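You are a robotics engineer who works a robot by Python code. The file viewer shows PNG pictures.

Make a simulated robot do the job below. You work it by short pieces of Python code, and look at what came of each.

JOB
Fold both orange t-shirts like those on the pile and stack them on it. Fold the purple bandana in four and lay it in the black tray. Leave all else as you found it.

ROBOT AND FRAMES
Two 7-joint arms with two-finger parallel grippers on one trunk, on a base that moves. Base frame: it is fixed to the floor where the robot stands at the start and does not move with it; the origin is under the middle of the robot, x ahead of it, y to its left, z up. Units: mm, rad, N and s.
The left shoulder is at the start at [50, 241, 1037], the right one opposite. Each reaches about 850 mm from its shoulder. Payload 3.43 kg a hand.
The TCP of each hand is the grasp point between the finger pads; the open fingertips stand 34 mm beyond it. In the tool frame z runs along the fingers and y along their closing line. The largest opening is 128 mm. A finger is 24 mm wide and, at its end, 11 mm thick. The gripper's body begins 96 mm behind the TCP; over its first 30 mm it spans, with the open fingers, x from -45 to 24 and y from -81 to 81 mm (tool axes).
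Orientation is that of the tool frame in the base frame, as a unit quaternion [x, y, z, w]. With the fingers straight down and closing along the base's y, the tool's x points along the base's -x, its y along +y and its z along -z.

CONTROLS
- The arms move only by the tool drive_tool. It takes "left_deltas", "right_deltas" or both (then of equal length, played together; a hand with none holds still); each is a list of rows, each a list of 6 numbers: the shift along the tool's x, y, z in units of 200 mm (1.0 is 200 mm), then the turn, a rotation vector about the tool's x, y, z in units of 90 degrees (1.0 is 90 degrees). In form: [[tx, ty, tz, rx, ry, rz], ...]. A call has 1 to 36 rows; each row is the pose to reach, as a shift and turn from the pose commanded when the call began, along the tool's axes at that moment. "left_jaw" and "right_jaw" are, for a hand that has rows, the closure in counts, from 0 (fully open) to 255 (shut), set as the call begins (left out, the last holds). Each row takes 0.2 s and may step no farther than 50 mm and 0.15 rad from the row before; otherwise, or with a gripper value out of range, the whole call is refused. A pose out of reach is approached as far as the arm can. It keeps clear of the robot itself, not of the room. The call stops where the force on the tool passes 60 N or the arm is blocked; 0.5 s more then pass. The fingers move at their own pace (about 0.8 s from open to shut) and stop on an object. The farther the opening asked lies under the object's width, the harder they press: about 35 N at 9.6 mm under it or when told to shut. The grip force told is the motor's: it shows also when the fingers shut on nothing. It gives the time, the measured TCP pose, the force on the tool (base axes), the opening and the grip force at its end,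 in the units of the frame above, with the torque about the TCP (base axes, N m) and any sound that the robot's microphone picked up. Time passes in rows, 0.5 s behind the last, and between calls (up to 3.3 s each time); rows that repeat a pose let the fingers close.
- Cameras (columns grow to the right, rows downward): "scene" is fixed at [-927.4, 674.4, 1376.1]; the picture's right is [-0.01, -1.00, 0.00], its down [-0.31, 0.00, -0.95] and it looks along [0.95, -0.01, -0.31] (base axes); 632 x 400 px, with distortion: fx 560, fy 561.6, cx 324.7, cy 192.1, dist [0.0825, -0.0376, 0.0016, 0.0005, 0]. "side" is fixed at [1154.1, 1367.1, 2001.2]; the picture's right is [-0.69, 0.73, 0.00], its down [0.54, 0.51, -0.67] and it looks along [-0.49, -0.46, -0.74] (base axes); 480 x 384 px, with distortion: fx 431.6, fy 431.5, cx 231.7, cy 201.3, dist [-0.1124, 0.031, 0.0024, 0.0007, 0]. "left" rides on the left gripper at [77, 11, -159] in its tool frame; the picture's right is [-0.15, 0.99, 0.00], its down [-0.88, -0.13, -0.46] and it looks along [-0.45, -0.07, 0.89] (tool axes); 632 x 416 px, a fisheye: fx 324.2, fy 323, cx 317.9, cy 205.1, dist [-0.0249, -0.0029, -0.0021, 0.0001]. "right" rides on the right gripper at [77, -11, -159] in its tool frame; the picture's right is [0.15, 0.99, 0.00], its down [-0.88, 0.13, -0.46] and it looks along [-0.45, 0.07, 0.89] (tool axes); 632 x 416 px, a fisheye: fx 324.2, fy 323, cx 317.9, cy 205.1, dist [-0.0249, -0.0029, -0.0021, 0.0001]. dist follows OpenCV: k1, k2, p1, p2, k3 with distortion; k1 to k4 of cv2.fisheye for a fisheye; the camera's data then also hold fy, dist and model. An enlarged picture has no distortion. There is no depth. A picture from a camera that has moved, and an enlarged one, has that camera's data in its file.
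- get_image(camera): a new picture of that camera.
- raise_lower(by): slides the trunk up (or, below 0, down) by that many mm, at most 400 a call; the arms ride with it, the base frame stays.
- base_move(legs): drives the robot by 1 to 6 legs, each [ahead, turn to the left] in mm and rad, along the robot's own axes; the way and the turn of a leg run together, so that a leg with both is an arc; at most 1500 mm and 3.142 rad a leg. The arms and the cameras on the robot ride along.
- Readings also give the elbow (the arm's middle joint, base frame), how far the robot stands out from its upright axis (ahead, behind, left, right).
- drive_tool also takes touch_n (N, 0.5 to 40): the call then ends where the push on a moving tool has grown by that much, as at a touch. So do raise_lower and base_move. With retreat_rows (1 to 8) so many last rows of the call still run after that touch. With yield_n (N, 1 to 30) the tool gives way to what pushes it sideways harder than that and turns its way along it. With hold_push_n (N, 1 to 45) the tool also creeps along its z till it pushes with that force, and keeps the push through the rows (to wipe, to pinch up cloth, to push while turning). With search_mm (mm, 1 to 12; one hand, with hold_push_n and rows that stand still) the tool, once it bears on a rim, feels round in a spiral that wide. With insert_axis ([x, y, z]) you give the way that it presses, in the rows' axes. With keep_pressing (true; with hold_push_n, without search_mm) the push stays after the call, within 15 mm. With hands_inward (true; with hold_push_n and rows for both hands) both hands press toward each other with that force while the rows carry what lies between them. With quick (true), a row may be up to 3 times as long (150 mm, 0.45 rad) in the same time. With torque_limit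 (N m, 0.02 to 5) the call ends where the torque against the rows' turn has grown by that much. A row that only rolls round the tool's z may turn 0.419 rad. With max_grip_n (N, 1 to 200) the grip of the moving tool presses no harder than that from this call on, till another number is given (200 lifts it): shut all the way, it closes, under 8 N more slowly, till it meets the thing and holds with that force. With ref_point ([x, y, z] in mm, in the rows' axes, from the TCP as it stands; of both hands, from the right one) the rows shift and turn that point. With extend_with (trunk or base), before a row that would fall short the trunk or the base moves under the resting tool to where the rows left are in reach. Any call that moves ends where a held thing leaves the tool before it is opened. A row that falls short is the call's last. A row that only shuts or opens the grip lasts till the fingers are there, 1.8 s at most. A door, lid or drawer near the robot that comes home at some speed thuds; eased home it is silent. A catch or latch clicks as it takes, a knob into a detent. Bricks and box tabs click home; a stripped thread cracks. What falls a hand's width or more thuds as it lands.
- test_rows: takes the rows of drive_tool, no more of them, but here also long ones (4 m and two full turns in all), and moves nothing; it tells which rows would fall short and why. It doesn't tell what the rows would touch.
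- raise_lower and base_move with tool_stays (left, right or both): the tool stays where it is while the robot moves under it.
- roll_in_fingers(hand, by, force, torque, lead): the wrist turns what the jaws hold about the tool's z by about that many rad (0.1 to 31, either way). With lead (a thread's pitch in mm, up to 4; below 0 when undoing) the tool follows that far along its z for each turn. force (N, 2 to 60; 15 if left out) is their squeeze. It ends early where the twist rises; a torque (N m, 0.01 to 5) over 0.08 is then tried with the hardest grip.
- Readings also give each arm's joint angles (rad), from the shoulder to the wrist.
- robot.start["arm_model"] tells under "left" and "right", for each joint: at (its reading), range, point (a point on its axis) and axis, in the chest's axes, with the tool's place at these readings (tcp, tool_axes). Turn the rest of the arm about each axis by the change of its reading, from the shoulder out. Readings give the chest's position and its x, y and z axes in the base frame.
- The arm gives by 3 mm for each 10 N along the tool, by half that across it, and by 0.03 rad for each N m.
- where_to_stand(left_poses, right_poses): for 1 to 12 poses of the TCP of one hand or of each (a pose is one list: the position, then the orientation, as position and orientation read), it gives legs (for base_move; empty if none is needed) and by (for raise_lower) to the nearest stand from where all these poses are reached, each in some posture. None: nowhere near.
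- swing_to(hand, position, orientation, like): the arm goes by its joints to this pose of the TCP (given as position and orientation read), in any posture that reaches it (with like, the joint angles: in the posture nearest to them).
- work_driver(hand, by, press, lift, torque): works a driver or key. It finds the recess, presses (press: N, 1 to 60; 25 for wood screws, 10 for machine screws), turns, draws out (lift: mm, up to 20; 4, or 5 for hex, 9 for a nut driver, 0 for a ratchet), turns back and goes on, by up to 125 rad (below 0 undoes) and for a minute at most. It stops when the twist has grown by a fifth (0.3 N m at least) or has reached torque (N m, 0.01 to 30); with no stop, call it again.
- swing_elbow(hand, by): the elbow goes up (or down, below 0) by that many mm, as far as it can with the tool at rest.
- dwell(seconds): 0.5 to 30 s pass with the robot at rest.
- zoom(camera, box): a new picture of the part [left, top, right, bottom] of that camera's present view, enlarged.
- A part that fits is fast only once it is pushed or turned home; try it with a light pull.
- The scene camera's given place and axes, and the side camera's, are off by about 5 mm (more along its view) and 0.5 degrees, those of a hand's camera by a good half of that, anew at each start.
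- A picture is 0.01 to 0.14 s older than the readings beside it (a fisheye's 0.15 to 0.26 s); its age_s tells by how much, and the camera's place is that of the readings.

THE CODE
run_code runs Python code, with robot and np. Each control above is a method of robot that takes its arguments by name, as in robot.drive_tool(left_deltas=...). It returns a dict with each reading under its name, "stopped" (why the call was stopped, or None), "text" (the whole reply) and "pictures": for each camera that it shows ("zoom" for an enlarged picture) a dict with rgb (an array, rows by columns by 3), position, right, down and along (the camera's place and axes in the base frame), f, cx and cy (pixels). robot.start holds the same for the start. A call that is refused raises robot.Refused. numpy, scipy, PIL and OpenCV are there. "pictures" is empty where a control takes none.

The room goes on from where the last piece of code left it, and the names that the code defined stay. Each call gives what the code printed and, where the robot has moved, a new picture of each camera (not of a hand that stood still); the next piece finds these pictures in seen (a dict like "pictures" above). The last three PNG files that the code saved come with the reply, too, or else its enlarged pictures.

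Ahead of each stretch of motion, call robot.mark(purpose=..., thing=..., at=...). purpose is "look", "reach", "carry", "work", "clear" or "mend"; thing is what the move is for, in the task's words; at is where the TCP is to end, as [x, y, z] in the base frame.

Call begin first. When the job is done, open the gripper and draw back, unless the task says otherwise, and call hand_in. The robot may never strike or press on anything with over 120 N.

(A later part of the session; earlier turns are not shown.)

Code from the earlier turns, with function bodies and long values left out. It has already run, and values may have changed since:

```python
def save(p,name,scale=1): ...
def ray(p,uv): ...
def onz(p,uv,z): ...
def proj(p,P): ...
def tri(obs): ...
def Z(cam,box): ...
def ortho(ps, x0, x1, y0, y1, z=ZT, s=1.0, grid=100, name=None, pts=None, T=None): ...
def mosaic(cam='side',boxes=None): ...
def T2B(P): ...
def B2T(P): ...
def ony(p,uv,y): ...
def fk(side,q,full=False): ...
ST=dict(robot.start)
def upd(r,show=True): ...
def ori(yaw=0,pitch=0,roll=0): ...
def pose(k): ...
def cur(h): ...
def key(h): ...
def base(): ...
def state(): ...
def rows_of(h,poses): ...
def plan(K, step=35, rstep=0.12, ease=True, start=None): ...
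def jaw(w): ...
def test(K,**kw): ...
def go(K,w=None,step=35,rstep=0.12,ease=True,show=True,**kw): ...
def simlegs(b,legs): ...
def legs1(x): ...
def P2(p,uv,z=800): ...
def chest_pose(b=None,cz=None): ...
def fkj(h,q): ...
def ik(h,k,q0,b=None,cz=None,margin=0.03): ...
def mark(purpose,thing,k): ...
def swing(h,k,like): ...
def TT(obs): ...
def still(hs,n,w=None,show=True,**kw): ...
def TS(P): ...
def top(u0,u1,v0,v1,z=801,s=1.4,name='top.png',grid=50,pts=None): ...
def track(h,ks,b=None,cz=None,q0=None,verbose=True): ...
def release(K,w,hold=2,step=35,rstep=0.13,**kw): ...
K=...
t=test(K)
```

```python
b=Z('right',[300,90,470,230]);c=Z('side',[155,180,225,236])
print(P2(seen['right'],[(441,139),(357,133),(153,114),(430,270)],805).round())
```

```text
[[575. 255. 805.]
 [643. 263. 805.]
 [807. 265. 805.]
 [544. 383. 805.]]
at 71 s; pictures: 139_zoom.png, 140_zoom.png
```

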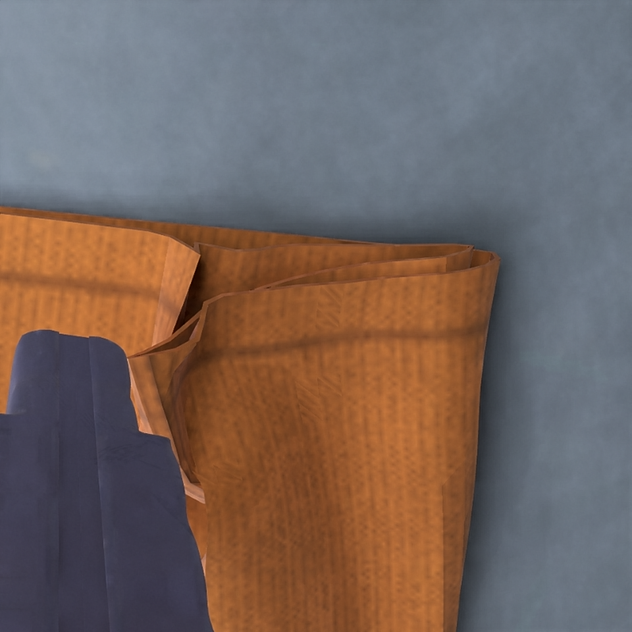

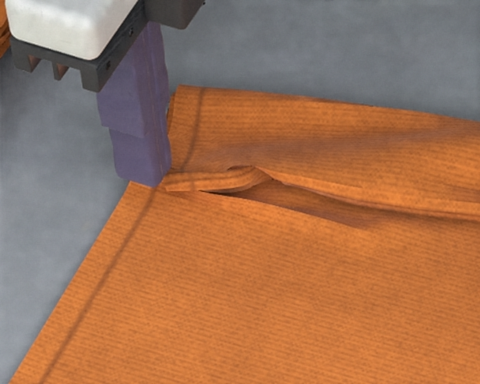

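```python
mark('mend','orange t-shirt',(541,281,806,90))
r=go({'right':[(610,279,835,90),(597,278,811,90)]},step=25,show=False)
r=still(('right',),4,hold_push_n=4.5)
k=key('right')
r=go({'right':[(541,281,k[2],90)]},step=12,hold_push_n=4)
_=top(380,1000,150,820,z=803)
save(Z('right',[150,70,400,230]),'a.png')
```

```text
t 73.7 stopped None base [170.4 442.7  -0.1] chest z 1036.0
  left [714.6 619.7 849.8 -90.2   0.2   0.1] F [-0.5, -0.4, -0.7] w 0.0 g 27.3 q [1.913, 0.513, -1.859, 1.325, 1.888, -1.532, -0.806]
  right [596.8 278.  809.1  89.9  -0.2   0. ] F [-0.1, 1.1, 1.9] w 0.0 g 27.3 q [1.887, 0.691, -1.822, 1.885, 1.785, -1.457, -0.424]
t 75.6 stopped None base [170.5 442.7  -0.1] chest z 1036.1
  left [714.7 619.8 849.8 -90.2   0.2   0.1] F [-0.5, -0.3, -0.7] w 0.0 g 27.3 q [1.913, 0.513, -1.859, 1.325, 1.888, -1.532, -0.806]
  right [541.2 280.7 805.7  89.9  -0.2  -0.1] F [2.4, 1.3, 1.0] w 0.0 g 27.4 q [1.901, 0.757, -1.806, 2.107, 1.77, -1.449, -0.265]
at 76 s; pictures: scene, right, side, top.png, a.png
```

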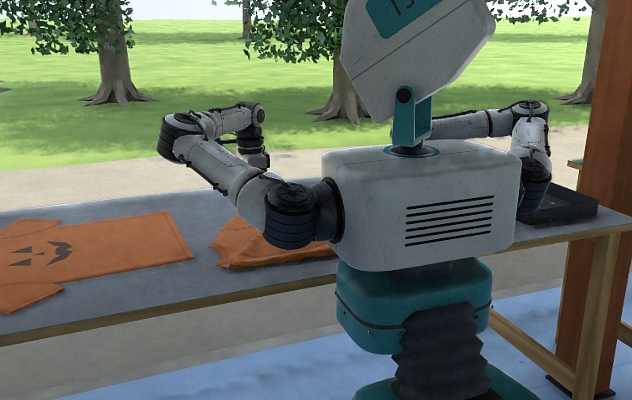

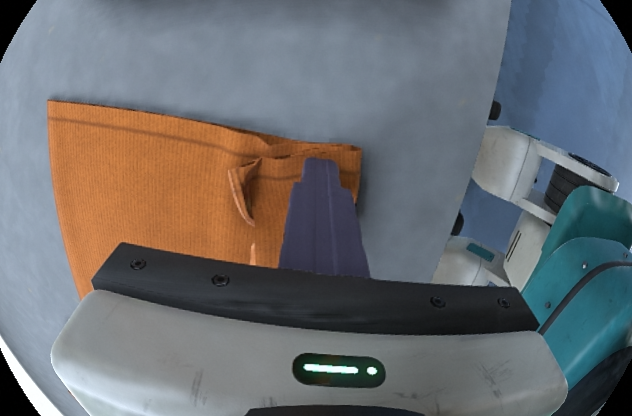

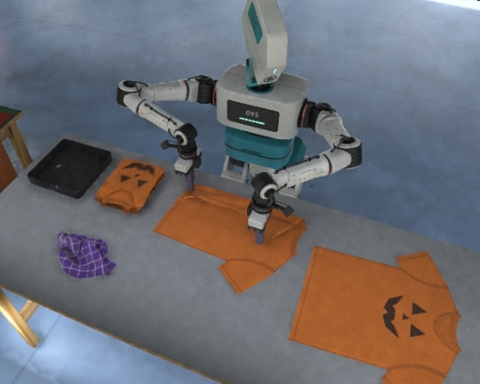

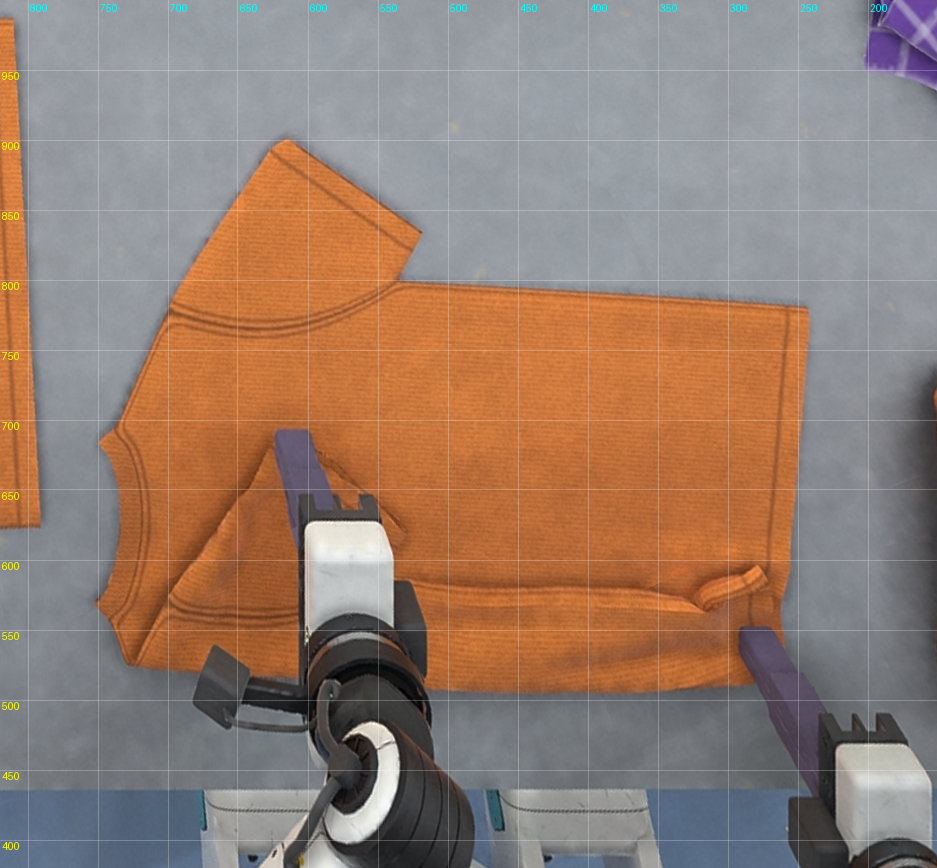

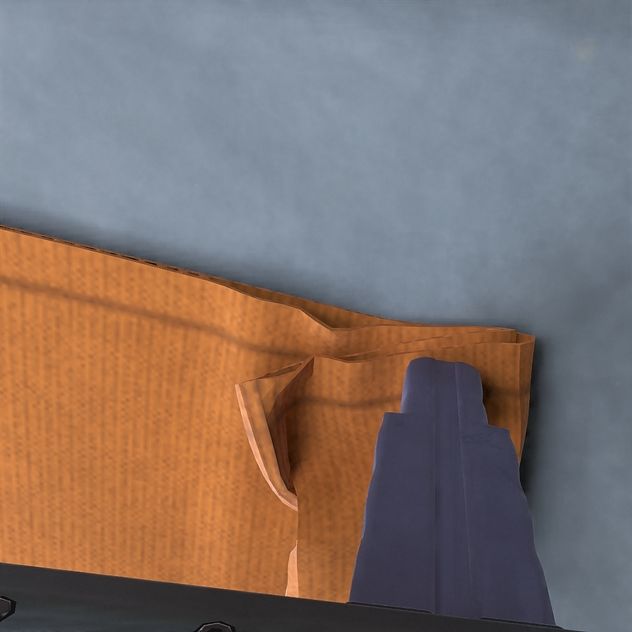

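```python
K={'left':[(735,619,850,-90),(811,615,840,-88)],'right':[(548,280,838,90),(692,262,840,93)]}
t=test(K)
mark('reach','orange t-shirt',(883,615,840,-88))
if 'every row' in t['text']:
    r=go(K,step=30,show=False)
    r=upd(robot.base_move(legs=[[72,0]]))
    def HI(h): return robot.get_image(camera=h)['pictures'][h]
    def near(h,u,v,z=802,R=90,s=3,name=None,grid=25):
        return ortho([HI(h)],u-R,u+R,v-R,v+R,z=z,s=s,grid=grid,name=name or h+'_o.png',T=T2B)
    near('left',870,615);near('right',760,260)
```

```text
7 rows: every row is in reach
t 79.1 stopped None base [236.2 441.8  -0.5] chest z 1036.5
  left [882.8 613.9 839.7 -87.7   0.   -0.3] F [-0.5, 0.6, 0.1] w 0.0 g 27.2 q [1.765, 0.136, -1.854, 0.511, 1.888, -1.618, -1.171]
  right [763.9 261.  838.7  93.    0.3   0. ] F [0.4, -0.4, -1.5] w 0.0 g 26.9 q [1.857, 0.562, -1.778, 1.44, 1.822, -1.548, -0.78]
at 79 s; pictures: scene, right, left, side, left_o.png, right_o.png
```

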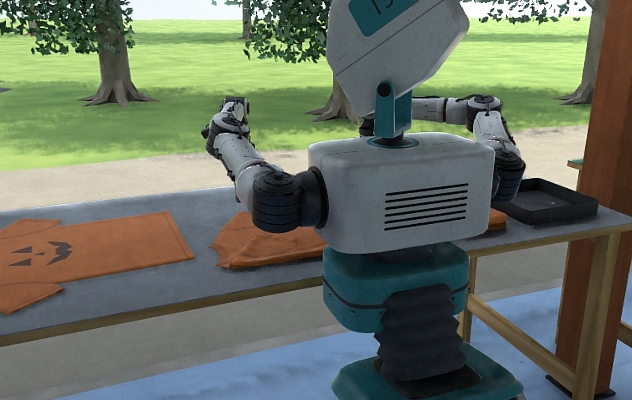

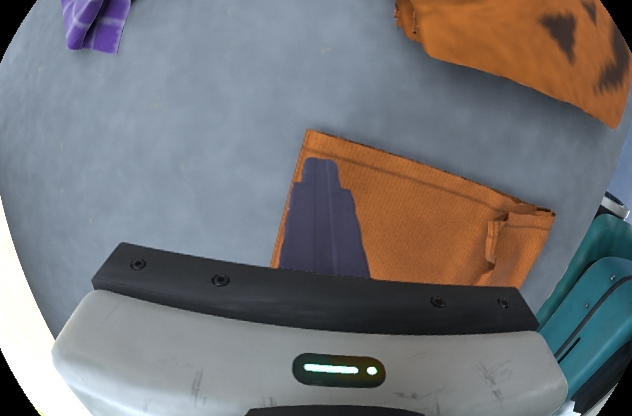

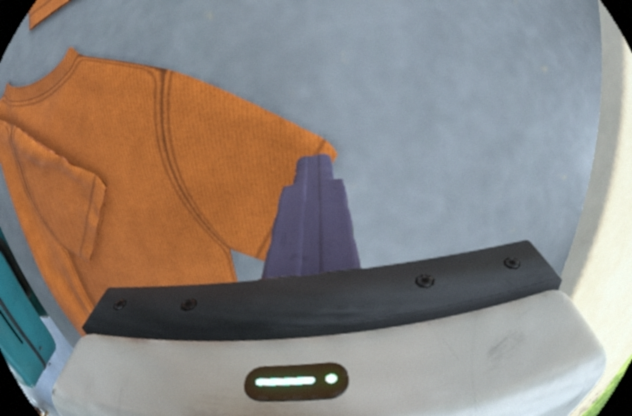

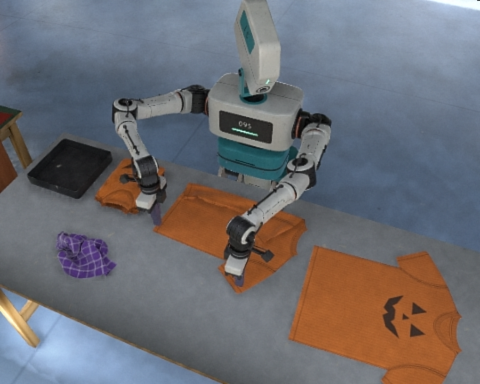

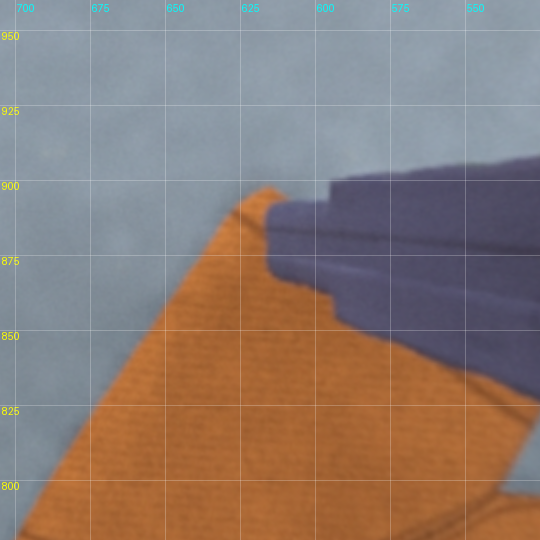

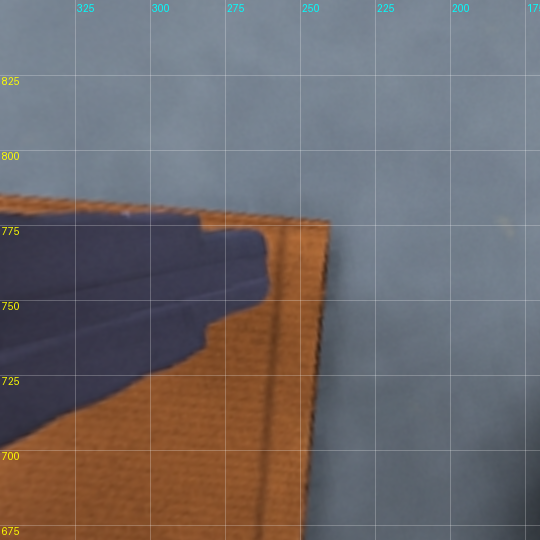

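```python
def pinch(G,w,f=7,step=22,n1=4):
    hs=tuple(G)
    r=go({h:[G[h]] for h in hs},w=w,step=step,show=False)
    if r['stopped']: state();return r
    r=still(hs,n1,hold_push_n=f,show=False)
    for i in range(3):
        if min(ST[h+'_wrist_force'][2] for h in hs)>f-2.5: break
        r=still(hs,3,hold_push_n=f,show=False)
    print('pressed',[(key(h)[2].round(1),ST[h+'_wrist_force'][2]) for h in hs])
    return still(hs,4,w=0,hold_push_n=f)
mark('reach','orange t-shirt',(880,613,805,-93))
r=pinch({'left':(880,613,805,-93),'right':(763,260,805,87)},27)
save(Z('left',[240,110,400,230]),'a.png');save(Z('right',[240,110,400,230]),'b.png');_=top(380,1000,150,820,z=802)
```

```text
pressed [(np.float64(802.8), 6.8), (np.float64(802.8), 6.8)]
t 83.0 stopped None base [236.7 441.8  -0.5] chest z 1036.5
  left [879.6 612.6 802.9 -92.9   0.4   0.3] F [-0.7, -0.3, 6.8] w 0.0 g 26.8 q [1.712, 0.195, -1.838, 0.635, 1.852, -1.538, -1.199]
  right [762.8 260.7 802.9  86.9   0.2  -0.3] F [-0.8, -1.5, 7.7] w 3.9 g 31.3 q [1.798, 0.571, -1.798, 1.47, 1.77, -1.484, -0.654]
at 83 s; pictures: scene, right, left, side, a.png, b.png, top.png
```

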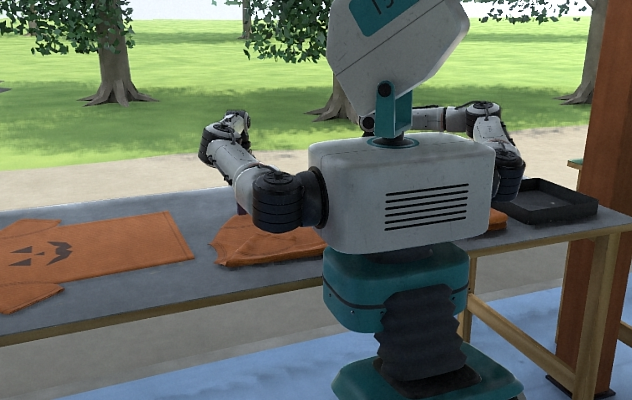

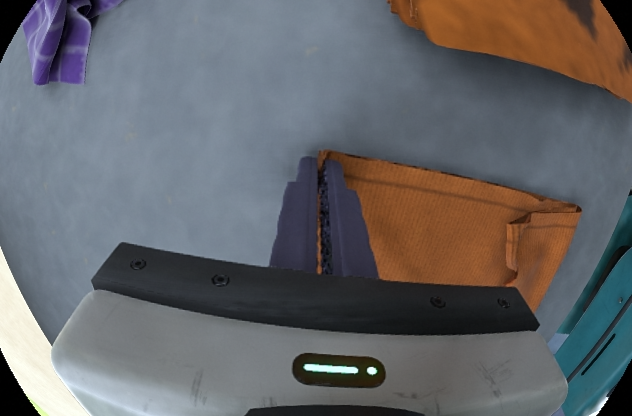

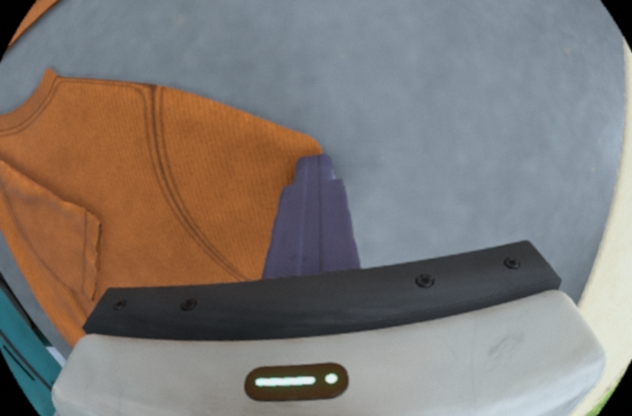

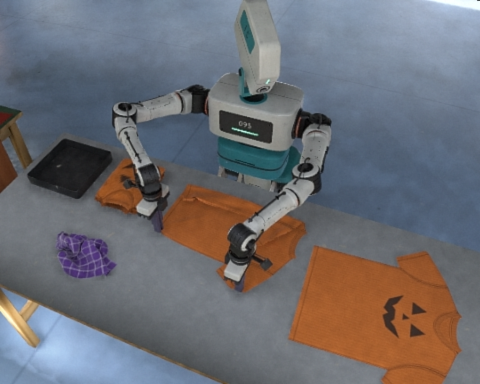

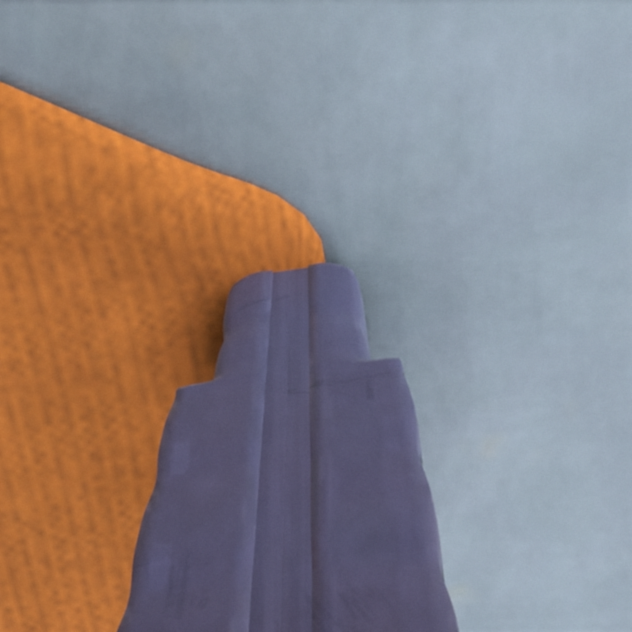

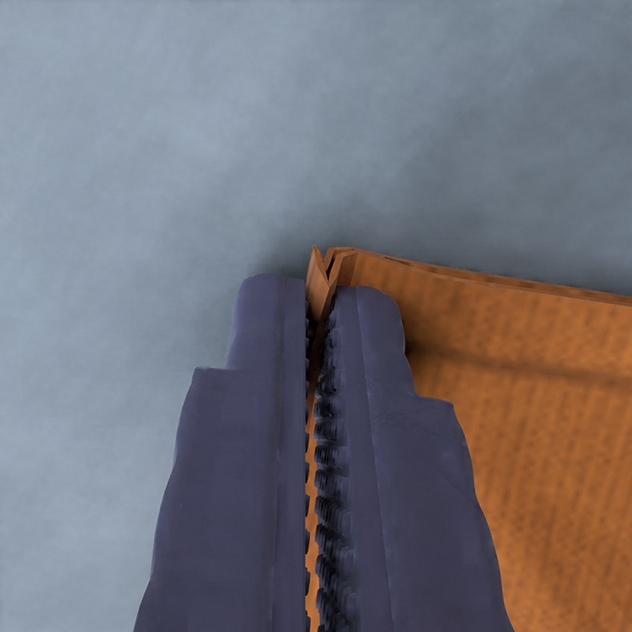

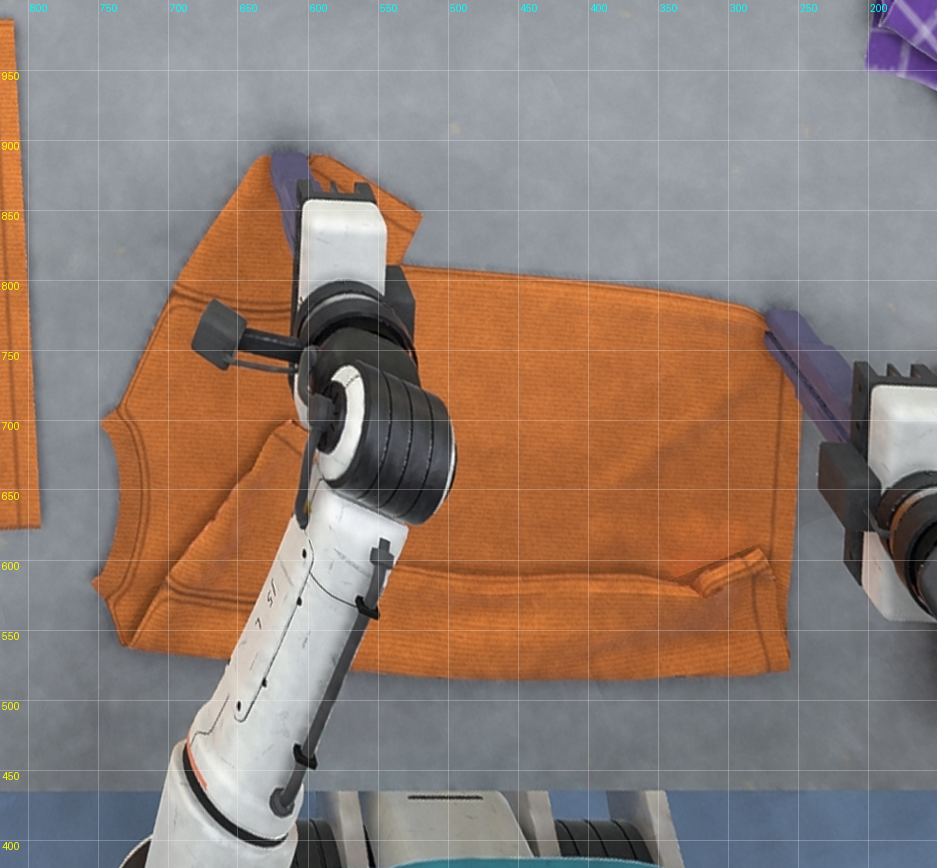

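```python
mark('mend','orange t-shirt',(861,613,805,-93))
r=go({'left':[(879,613,822,-93)]},step=20,show=False)
r=go({'left':[(861,613,824,-93)]},w=38,step=10)
near('left',870,615);save(Z('left',[240,110,400,230]),'a.png')
```

```text
t 84.6 stopped None base [236.7 441.8  -0.5] chest z 1036.5
  left [861.1 613.  823.7 -92.9  -0.4  -0.3] F [-0.1, -0.7, 0.5] w 38.1 g 0.0 q [1.765, 0.265, -1.82, 0.796, 1.838, -1.571, -1.108]
  right [762.8 260.6 803.   86.9   0.3  -0.2] F [-0.5, 0.1, 7.2] w 3.9 g 32.3 q [1.798, 0.574, -1.798, 1.473, 1.772, -1.484, -0.654]
at 85 s; pictures: scene, left, side, left_o.png, a.png
```

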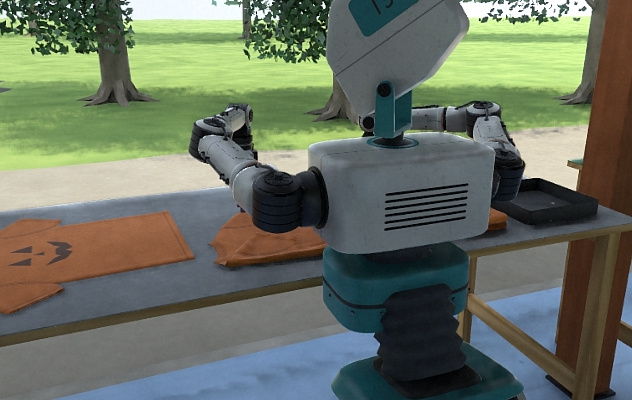

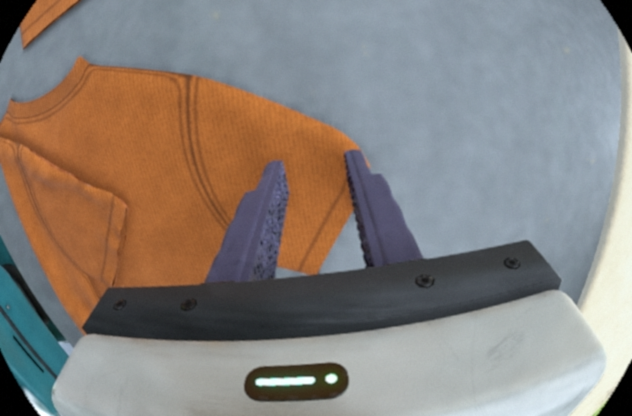

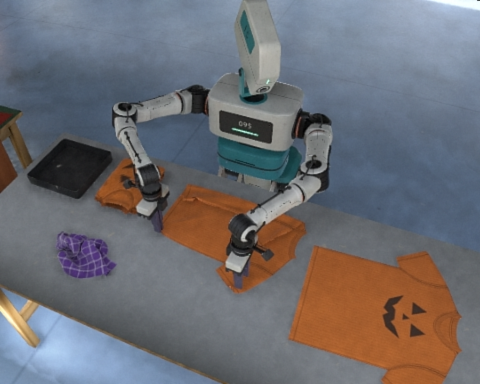

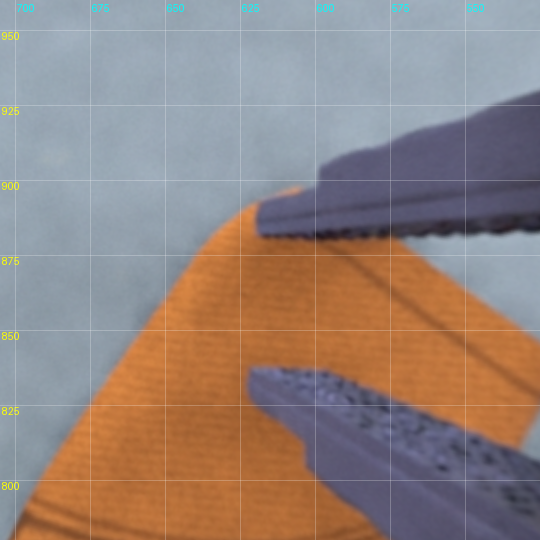

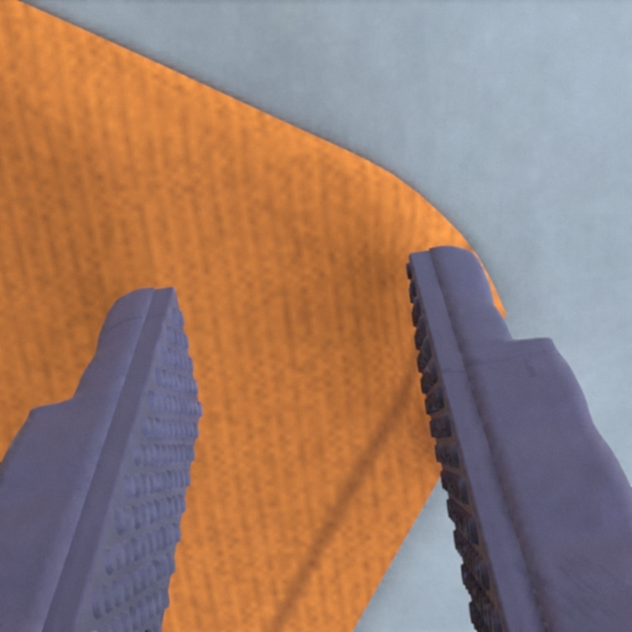

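```python
mark('reach','orange t-shirt',(865,607,805,-93))
r=pinch({'left':(865,607,805,-93)},38)
save(Z('left',[240,110,400,230]),'a.png');_=top(380,1000,150,820,z=802)
```

```text
pressed [(np.float64(802.8), 6.9)]
t 88.4 stopped None base [236.6 441.9  -0.5] chest z 1036.5
  left [865.3 606.2 802.9 -92.7   0.5   0.3] F [-1.4, -0.5, 7.1] w 3.6 g 35.0 q [1.723, 0.258, -1.808, 0.789, 1.82, -1.529, -1.103]
  right [762.7 260.7 803.   86.9   0.4  -0.3] F [0.8, 0.8, 7.1] w 3.9 g 31.5 q [1.798, 0.574, -1.798, 1.473, 1.77, -1.482, -0.654]
at 89 s; pictures: scene, left, side, a.png, top.png
```

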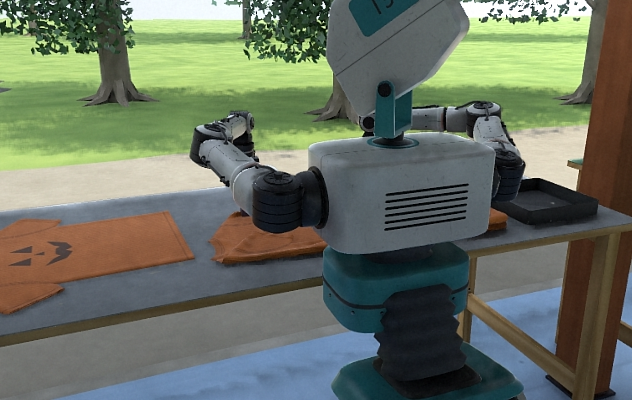

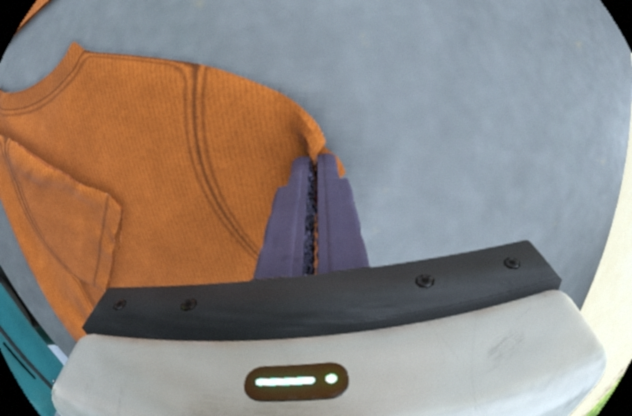

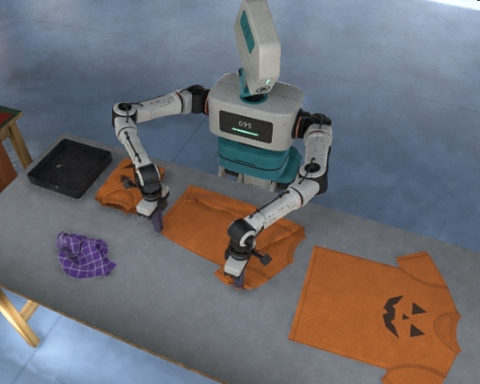

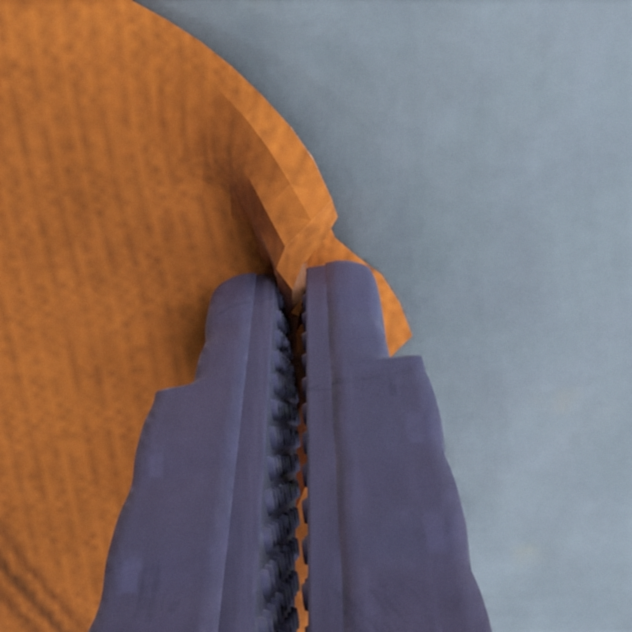

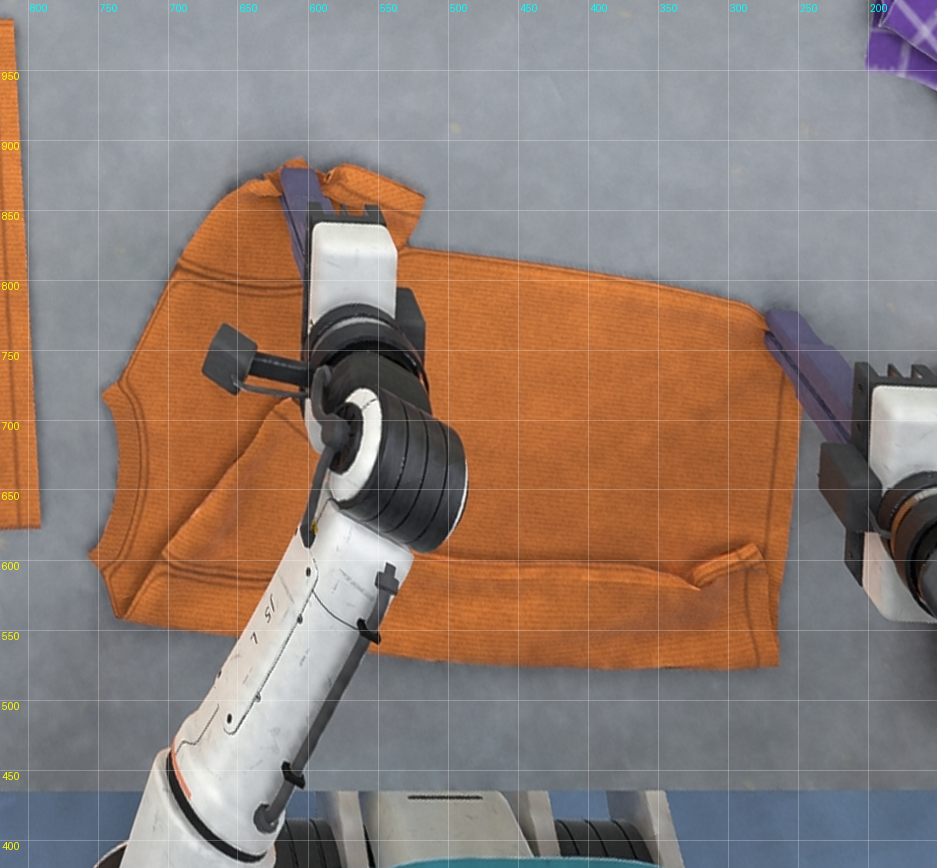

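```python
K={'left':[(850,608,830,-93,0,0),(790,614,868,-95,0,5),(715,621,872,-95,0,12),(660,626,852,-95,0,17),(629,629,826,-95,0,18)],
   'right':[(757,262,816,87,0,-3),(732,264,832,85,0,-12),(700,267,836,85,0,-22),(678,269,829,85,0,-27),(663,270,820,85,0,-28)]}
t=test(K)
mark('work','orange t-shirt',K['left'][-1])
if 'every row' in t['text']:
    r=go(K,step=22)
    _=top(380,1000,150,820,z=808)
    near('left',680,660,z=810,R=130,s=2);near('right',650,280,z=810,R=130,s=2)
```

```text
10 rows: every row is in reach
t 92.8 stopped None base [236.7 441.8  -0.5] chest z 1035.7
  left [628.5 630.  823.8 -95.1   0.1  17.5] F [0.8, 0.3, 0.7] w 3.6 g 35.0 q [2.004, 0.976, -1.848, 2.382, 1.501, -1.377, -0.246]
  right [662.7 269.  817.   85.   -0.3 -27.6] F [-0.2, -0.2, 1.6] w 3.9 g 31.5 q [1.943, 0.799, -1.871, 2.381, 1.241, -1.412, 0.124]
at 93 s; pictures: scene, right, left, side, top.png, left_o.png, right_o.png
```

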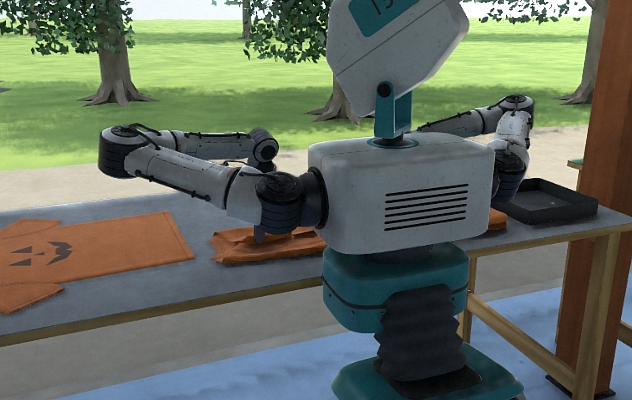

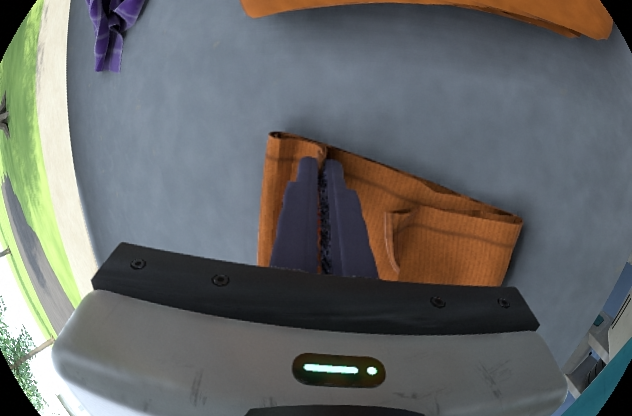

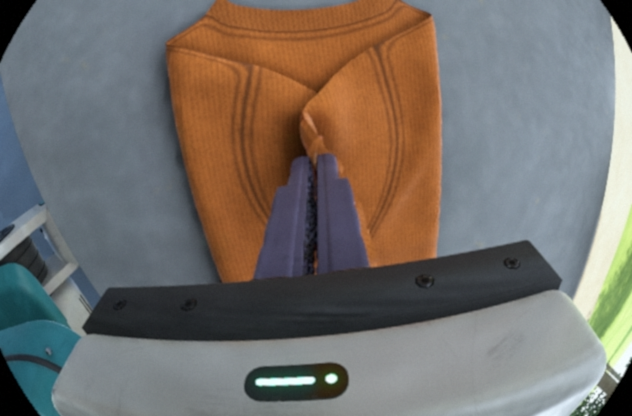

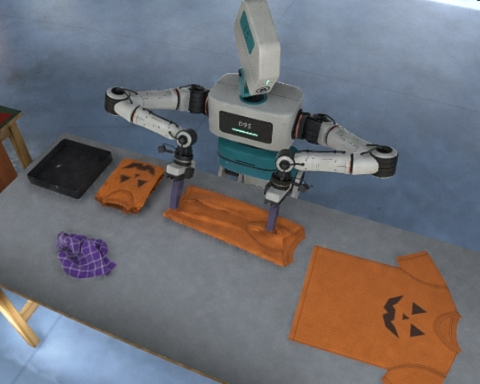

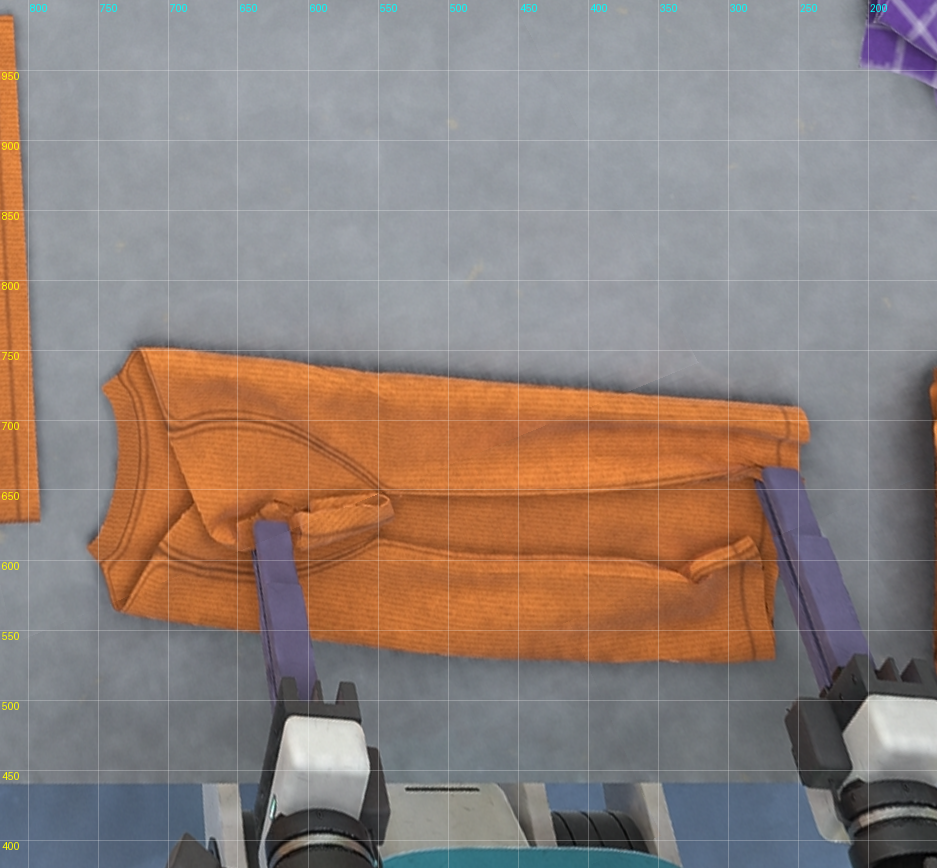

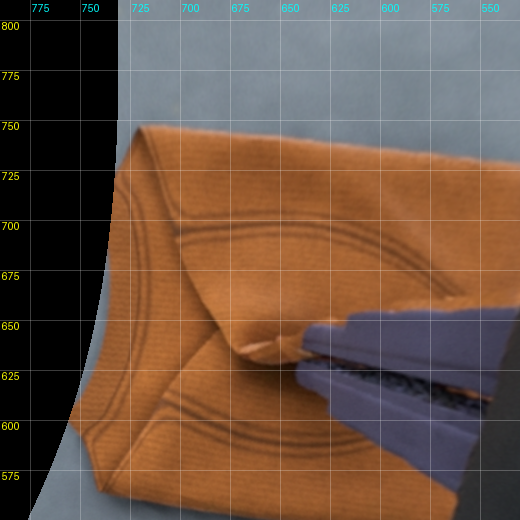

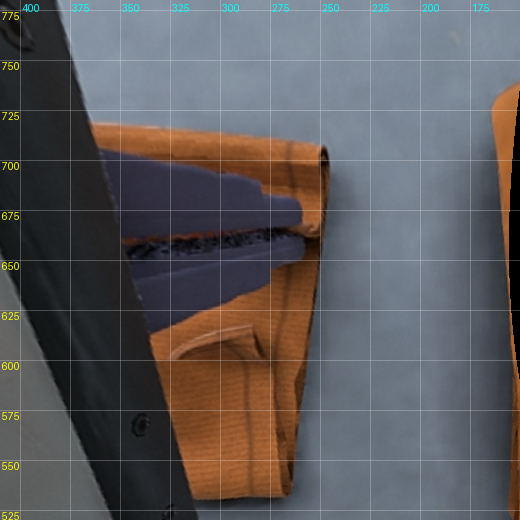

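```python
K={'left':[(620,630,842,-95,0,12),(640,630,870,-95,0,0)],'right':[(652,270,838,85,0,-22),(620,272,870,70,0,0)]}
t=test(K)
mark('clear','orange t-shirt',K['left'][-1])
if 'every row' in t['text']:
    r=release(K,22,hold=3)
    _=top(450,850,200,800,z=808,s=1.8)
    save(Z('left',[220,60,420,260]),'a.png');save(Z('scene',[205,215,315,275]),'b.png')
```

```text
7 rows: every row is in reach
t 95.7 stopped None base [236.7 441.8  -0.5] chest z 1036.4
  left [640.1 630.  870.2 -95.2  -0.2   0.1] F [-0.4, 0.7, -0.1] w 22.5 g 0.1 q [2.021, 0.826, -1.765, 1.988, 1.901, -1.581, -0.518]
  right [620.  272.3 870.2  70.1  -0.1   0.1] F [0.3, 1.4, 0.0] w 21.9 g 0.1 q [2.016, 0.768, -1.737, 2.032, 1.922, -1.566, 0.005]
at 96 s; pictures: scene, right, left, side, top.png, a.png, b.png
```

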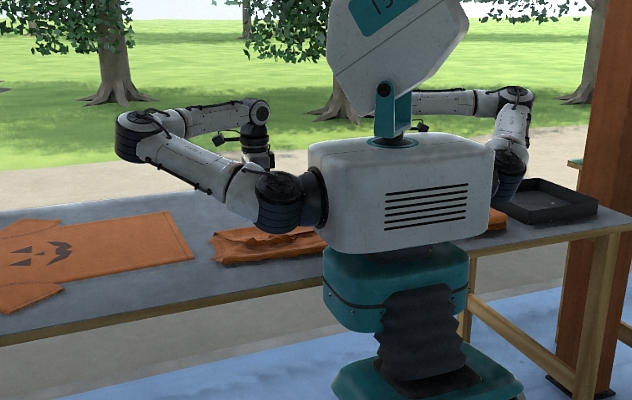

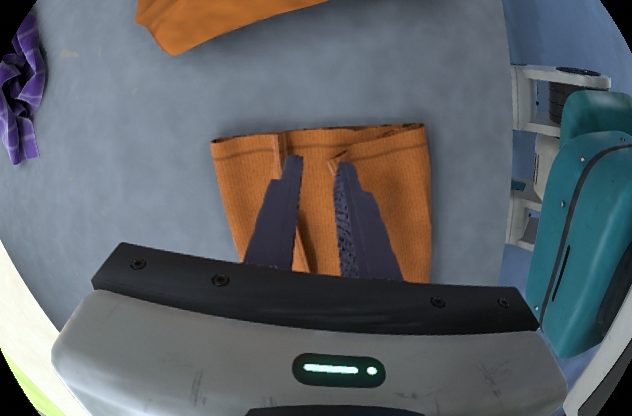

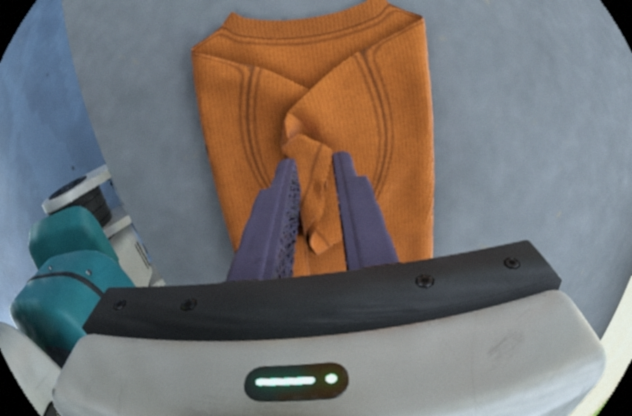

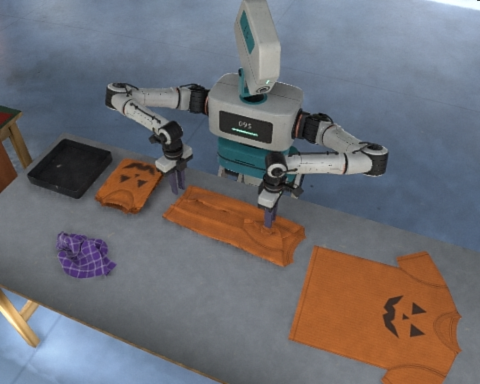

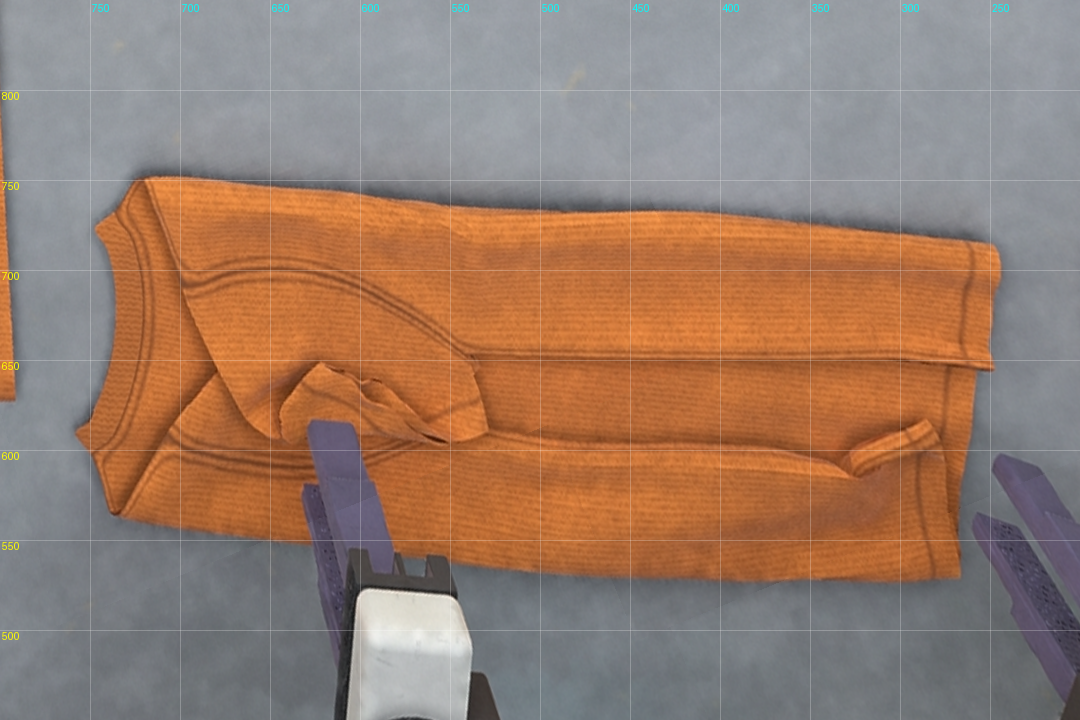

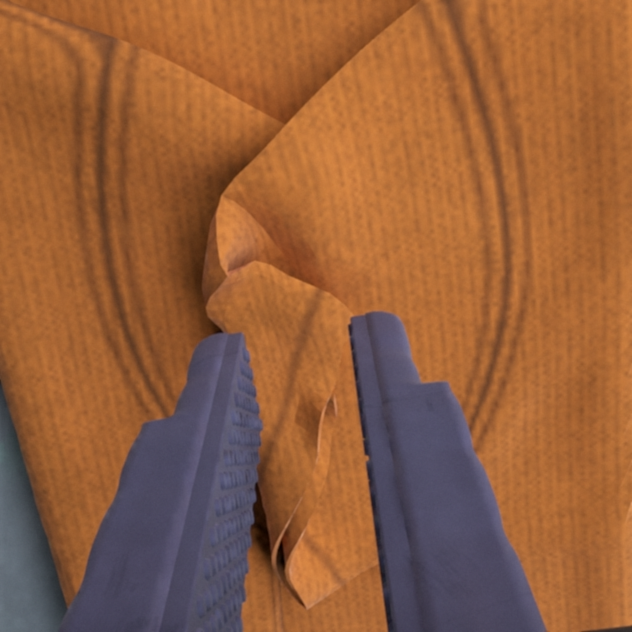

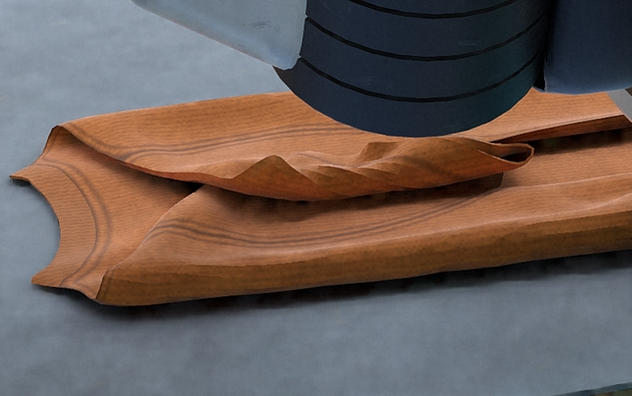

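```python
def spheres(h,q):
    p,R,pts,_=fkj(h,q);S_=[]
    for t in np.linspace(0.35,1,5): S_.append(np.r_[pts[1]+t*(pts[3]-pts[1]),55])
    for t in np.linspace(0.15,1,7): S_.append(np.r_[pts[3]+t*(pts[5]-pts[3]),45 if t<1 else 58])
    for c,r_ in [((0,0,-185),45),((-8,0,-135),38),((0,50,-125),32),((0,-50,-125),32),((80,0,-165),26),((0,0,-70),22),((0,0,-20),20),((0,0,20),18)]:
        S_.append(np.r_[p+R@np.array(c,float),r_])
    return np.array(S_)
def clear(ql,qr):
    A=spheres('left',ql);B=spheres('right',qr)
    d=(np.linalg.norm(A[:,None,:3]-B[None,:,:3],axis=2)-A[:,None,3]-B[None,:,3]).min()
    C=np.vstack([A[3:],B[3:]]);lo=np.array([-130,-170,-240]);hi=np.array([155,170,120])
    db=(np.linalg.norm(C[:,:3]-np.clip(C[:,:3],lo,hi),axis=1)-C[:,3]).min()
    return d,db
QN=np.array([1.95,0.55,-1.8,1.6,1.9,-1.55,0.])
def seed(h,k,b):
    q=QN.copy();y=np.radians((k[3] if len(k)>3 else 0)-b[2]);q[6]=np.clip(1.0+(y if h=='left' else -y),-2.9,2.9);return q
def pair(kl,kr,b,cz=1037):
    ql,el=ik('left',kl,seed('left',kl,b),b,cz,0.06);qr,er=ik('right',kr,seed('right',kr,b),b,cz,0.06)
    return round(el,1),round(er,1),np.round(clear(ql,qr)),ql,qr
for b in [(236,441,0),(236,441,-20),(180,441,0),(180,441,-15),(180,441,-25),(140,441,-25)]:
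    for pl,pr in [(0,0),(0,15),(-10,15)]:
        print('hem',b,pl,pr,pair((690,272,805,-185,pl),(555,285,805,-5,pr),b)[:3])
for b in [(180,441,10),(180,441,20),(180,441,30),(180,441,40)]:
    for pr,rl,rr in [(15,0,0),(25,25,0),(25,25,-25),(15,25,20)]:
        print('end',b,pr,rl,rr,pair((725,690,835,-185,0,rl),(590,703,835,-5,pr,rr),b)[:3])
```

```text
hem (236, 441, 0) 0 0 (7.2, 0.0, array([15., 58.]))
hem (236, 441, 0) 0 15 (7.2, 14.4, array([57., 25.]))
hem (236, 441, 0) -10 15 (0.0, 14.4, array([24., 25.]))
hem (236, 441, -20) 0 0 (0.0, 0.0, array([20., 95.]))
hem (236, 441, -20) 0 15 (0.0, 0.0, array([88., 48.]))
hem (236, 441, -20) -10 15 (0.0, 0.0, array([43., 48.]))
hem (180, 441, 0) 0 0 (23.7, 0.0, array([ 1., 78.]))
hem (180, 441, 0) 0 15 (23.7, 0.0, array([62., 66.]))
hem (180, 441, 0) -10 15 (7.1, 0.0, array([36., 66.]))
hem (180, 441, -15) 0 0 (0.0, 0.0, array([ 18., 100.]))
hem (180, 441, -15) 0 15 (0.0, 0.0, array([79., 95.]))
hem (180, 441, -15) -10 15 (0.0, 0.0, array([43., 95.]))
hem (180, 441, -25) 0 0 (0.0, 0.0, array([ 20., 118.]))
hem (180, 441, -25) 0 15 (0.0, 0.0, array([ 88., 104.]))
hem (180, 441, -25) -10 15 (0.0, 0.0, array([ 43., 104.]))
hem (140, 441, -25) 0 0 (0.0, 0.0, array([ 19., 111.]))
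hem (140, 441, -25) 0 15 (0.0, 0.0, array([ 81., 123.]))
hem (140, 441, -25) -10 15 (0.0, 0.0, array([ 43., 123.]))
end (180, 441, 10) 15 0 0 (0.0, 17.3, array([-3., 75.]))
end (180, 441, 10) 25 25 0 (0.0, 22.2, array([61., 76.]))
end (180, 441, 10) 25 25 -25 (0.0, 96.3, array([66., 77.]))
end (180, 441, 10) 15 25 20 (0.0, 0.0, array([80., 87.]))
end (180, 441, 20) 15 0 0 (0.0, 0.0, array([-63.,  75.]))
end (180, 441, 20) 25 25 0 (16.4, 0.0, array([ 6., 67.]))
end (180, 441, 20) 25 25 -25 (16.4, 56.4, array([-21.,  78.]))
end (180, 441, 20) 15 25 20 (16.4, 0.0, array([ 45., 108.]))
end (180, 441, 30) 15 0 0 (19.1, 0.0, array([-86.,  86.]))
end (180, 441, 30) 25 25 0 (41.0, 0.0, array([-13.,  84.]))
end (180, 441, 30) 25 25 -25 (41.0, 16.2, array([-82.,  76.]))
end (180, 441, 30) 15 25 20 (41.0, 0.0, array([ 36., 105.]))
end (180, 441, 40) 15 0 0 (47.1, 0.0, array([-90.,  77.]))
end (180, 441, 40) 25 25 0 (66.4, 0.0, array([-37.,  88.]))
end (180, 441, 40) 25 25 -25 (66.4, 0.0, array([-70.,  83.]))
end (180, 441, 40) 15 25 20 (66.4, 0.0, array([27., 88.]))
at 96 s; pictures: none, as the robot has not moved
```

```python
for b in [(215,445,-8),(215,445,-12)]:
    for pl,pr in [(0,0),(0,10)]:
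        o=pair((688,271,805,-185,pl),(555,284,805,-5,pr),b);print('hem',b,pl,pr,o[:3],o[3].round(2),o[4].round(2))
for hd in (-10,14,18):
    print('apex',hd,pair((705,480,930,-185,0,10),(572,492,930,-5,15,0),(215,445,hd))[:3])
for hd in (12,16,20,24):
    for pl,pr,rl,rr in [(0,15,25,0),(0,25,25,0),(0,25,35,0),(0,30,35,-10),(-10,25,35,0)]:
        print('end',hd,pl,pr,rl,rr,pair((722,688,838,-185,pl,rl),(588,699,838,-5,pr,rr),(215,445,hd))[:3])
```

```text
hem (215, 445, -8) 0 0 (0.0, 0.0, array([17., 85.])) [ 1.78 -0.22 -1.79  0.92  1.89 -1.49 -1.98] [ 1.93  0.61 -1.83  2.1   1.8  -1.39  1.38]
hem (215, 445, -8) 0 10 (0.0, 0.0, array([57., 65.])) [ 1.78 -0.22 -1.79  0.92  1.89 -1.49 -1.98] [ 1.93  0.64 -1.81  2.27  1.61 -1.37  1.56]
hem (215, 445, -12) 0 0 (0.0, 0.0, array([18., 93.])) [ 1.79 -0.11 -1.8   1.04  1.89 -1.47 -1.91] [ 1.92  0.52 -1.82  2.04  1.81 -1.38  1.34]
hem (215, 445, -12) 0 10 (0.0, 0.0, array([64., 73.])) [ 1.79 -0.11 -1.8   1.04  1.89 -1.47 -1.91] [ 1.92  0.55 -1.8   2.21  1.62 -1.35  1.51]
apex -10 (0.0, 0.0, array([88., 34.]))
apex 14 (0.0, 0.0, array([60., 55.]))
apex 18 (0.0, 0.0, array([50., 55.]))
end 12 0 15 25 0 (0.0, 6.4, array([61., 74.]))
end 12 0 25 25 0 (0.0, 14.8, array([68., 75.]))
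end 12 0 25 35 0 (0.0, 14.8, array([75., 75.]))
end 12 0 30 35 -10 (0.0, 48.5, array([76., 76.]))
end 12 -10 25 35 0 (0.0, 14.8, array([83., 75.]))
end 16 0 15 25 0 (0.0, 0.0, array([47., 65.]))
end 16 0 25 25 0 (0.0, 0.2, array([45., 74.]))
end 16 0 25 35 0 (0.1, 0.2, array([42., 74.]))
end 16 0 30 35 -10 (0.1, 33.7, array([51., 77.]))
end 16 -10 25 35 0 (0.1, 0.2, array([56., 74.]))
end 20 0 15 25 0 (0.0, 0.0, array([35., 71.]))
end 20 0 25 25 0 (0.0, 0.0, array([36., 63.]))
end 20 0 25 35 0 (6.1, 0.0, array([17., 63.]))
end 20 0 30 35 -10 (6.1, 18.4, array([12., 77.]))
end 20 -10 25 35 0 (3.6, 0.0, array([32., 63.]))
end 24 0 15 25 0 (4.6, 0.0, array([ 7., 78.]))
end 24 0 25 25 0 (4.6, 0.0, array([ 8., 69.]))
end 24 0 25 35 0 (15.3, 0.0, array([13., 69.]))
end 24 0 30 35 -10 (15.3, 2.8, array([-3., 77.]))
end 24 -10 25 35 0 (11.3, 0.0, array([26., 69.]))
at 96 s; pictures: none, as the robot has not moved
```

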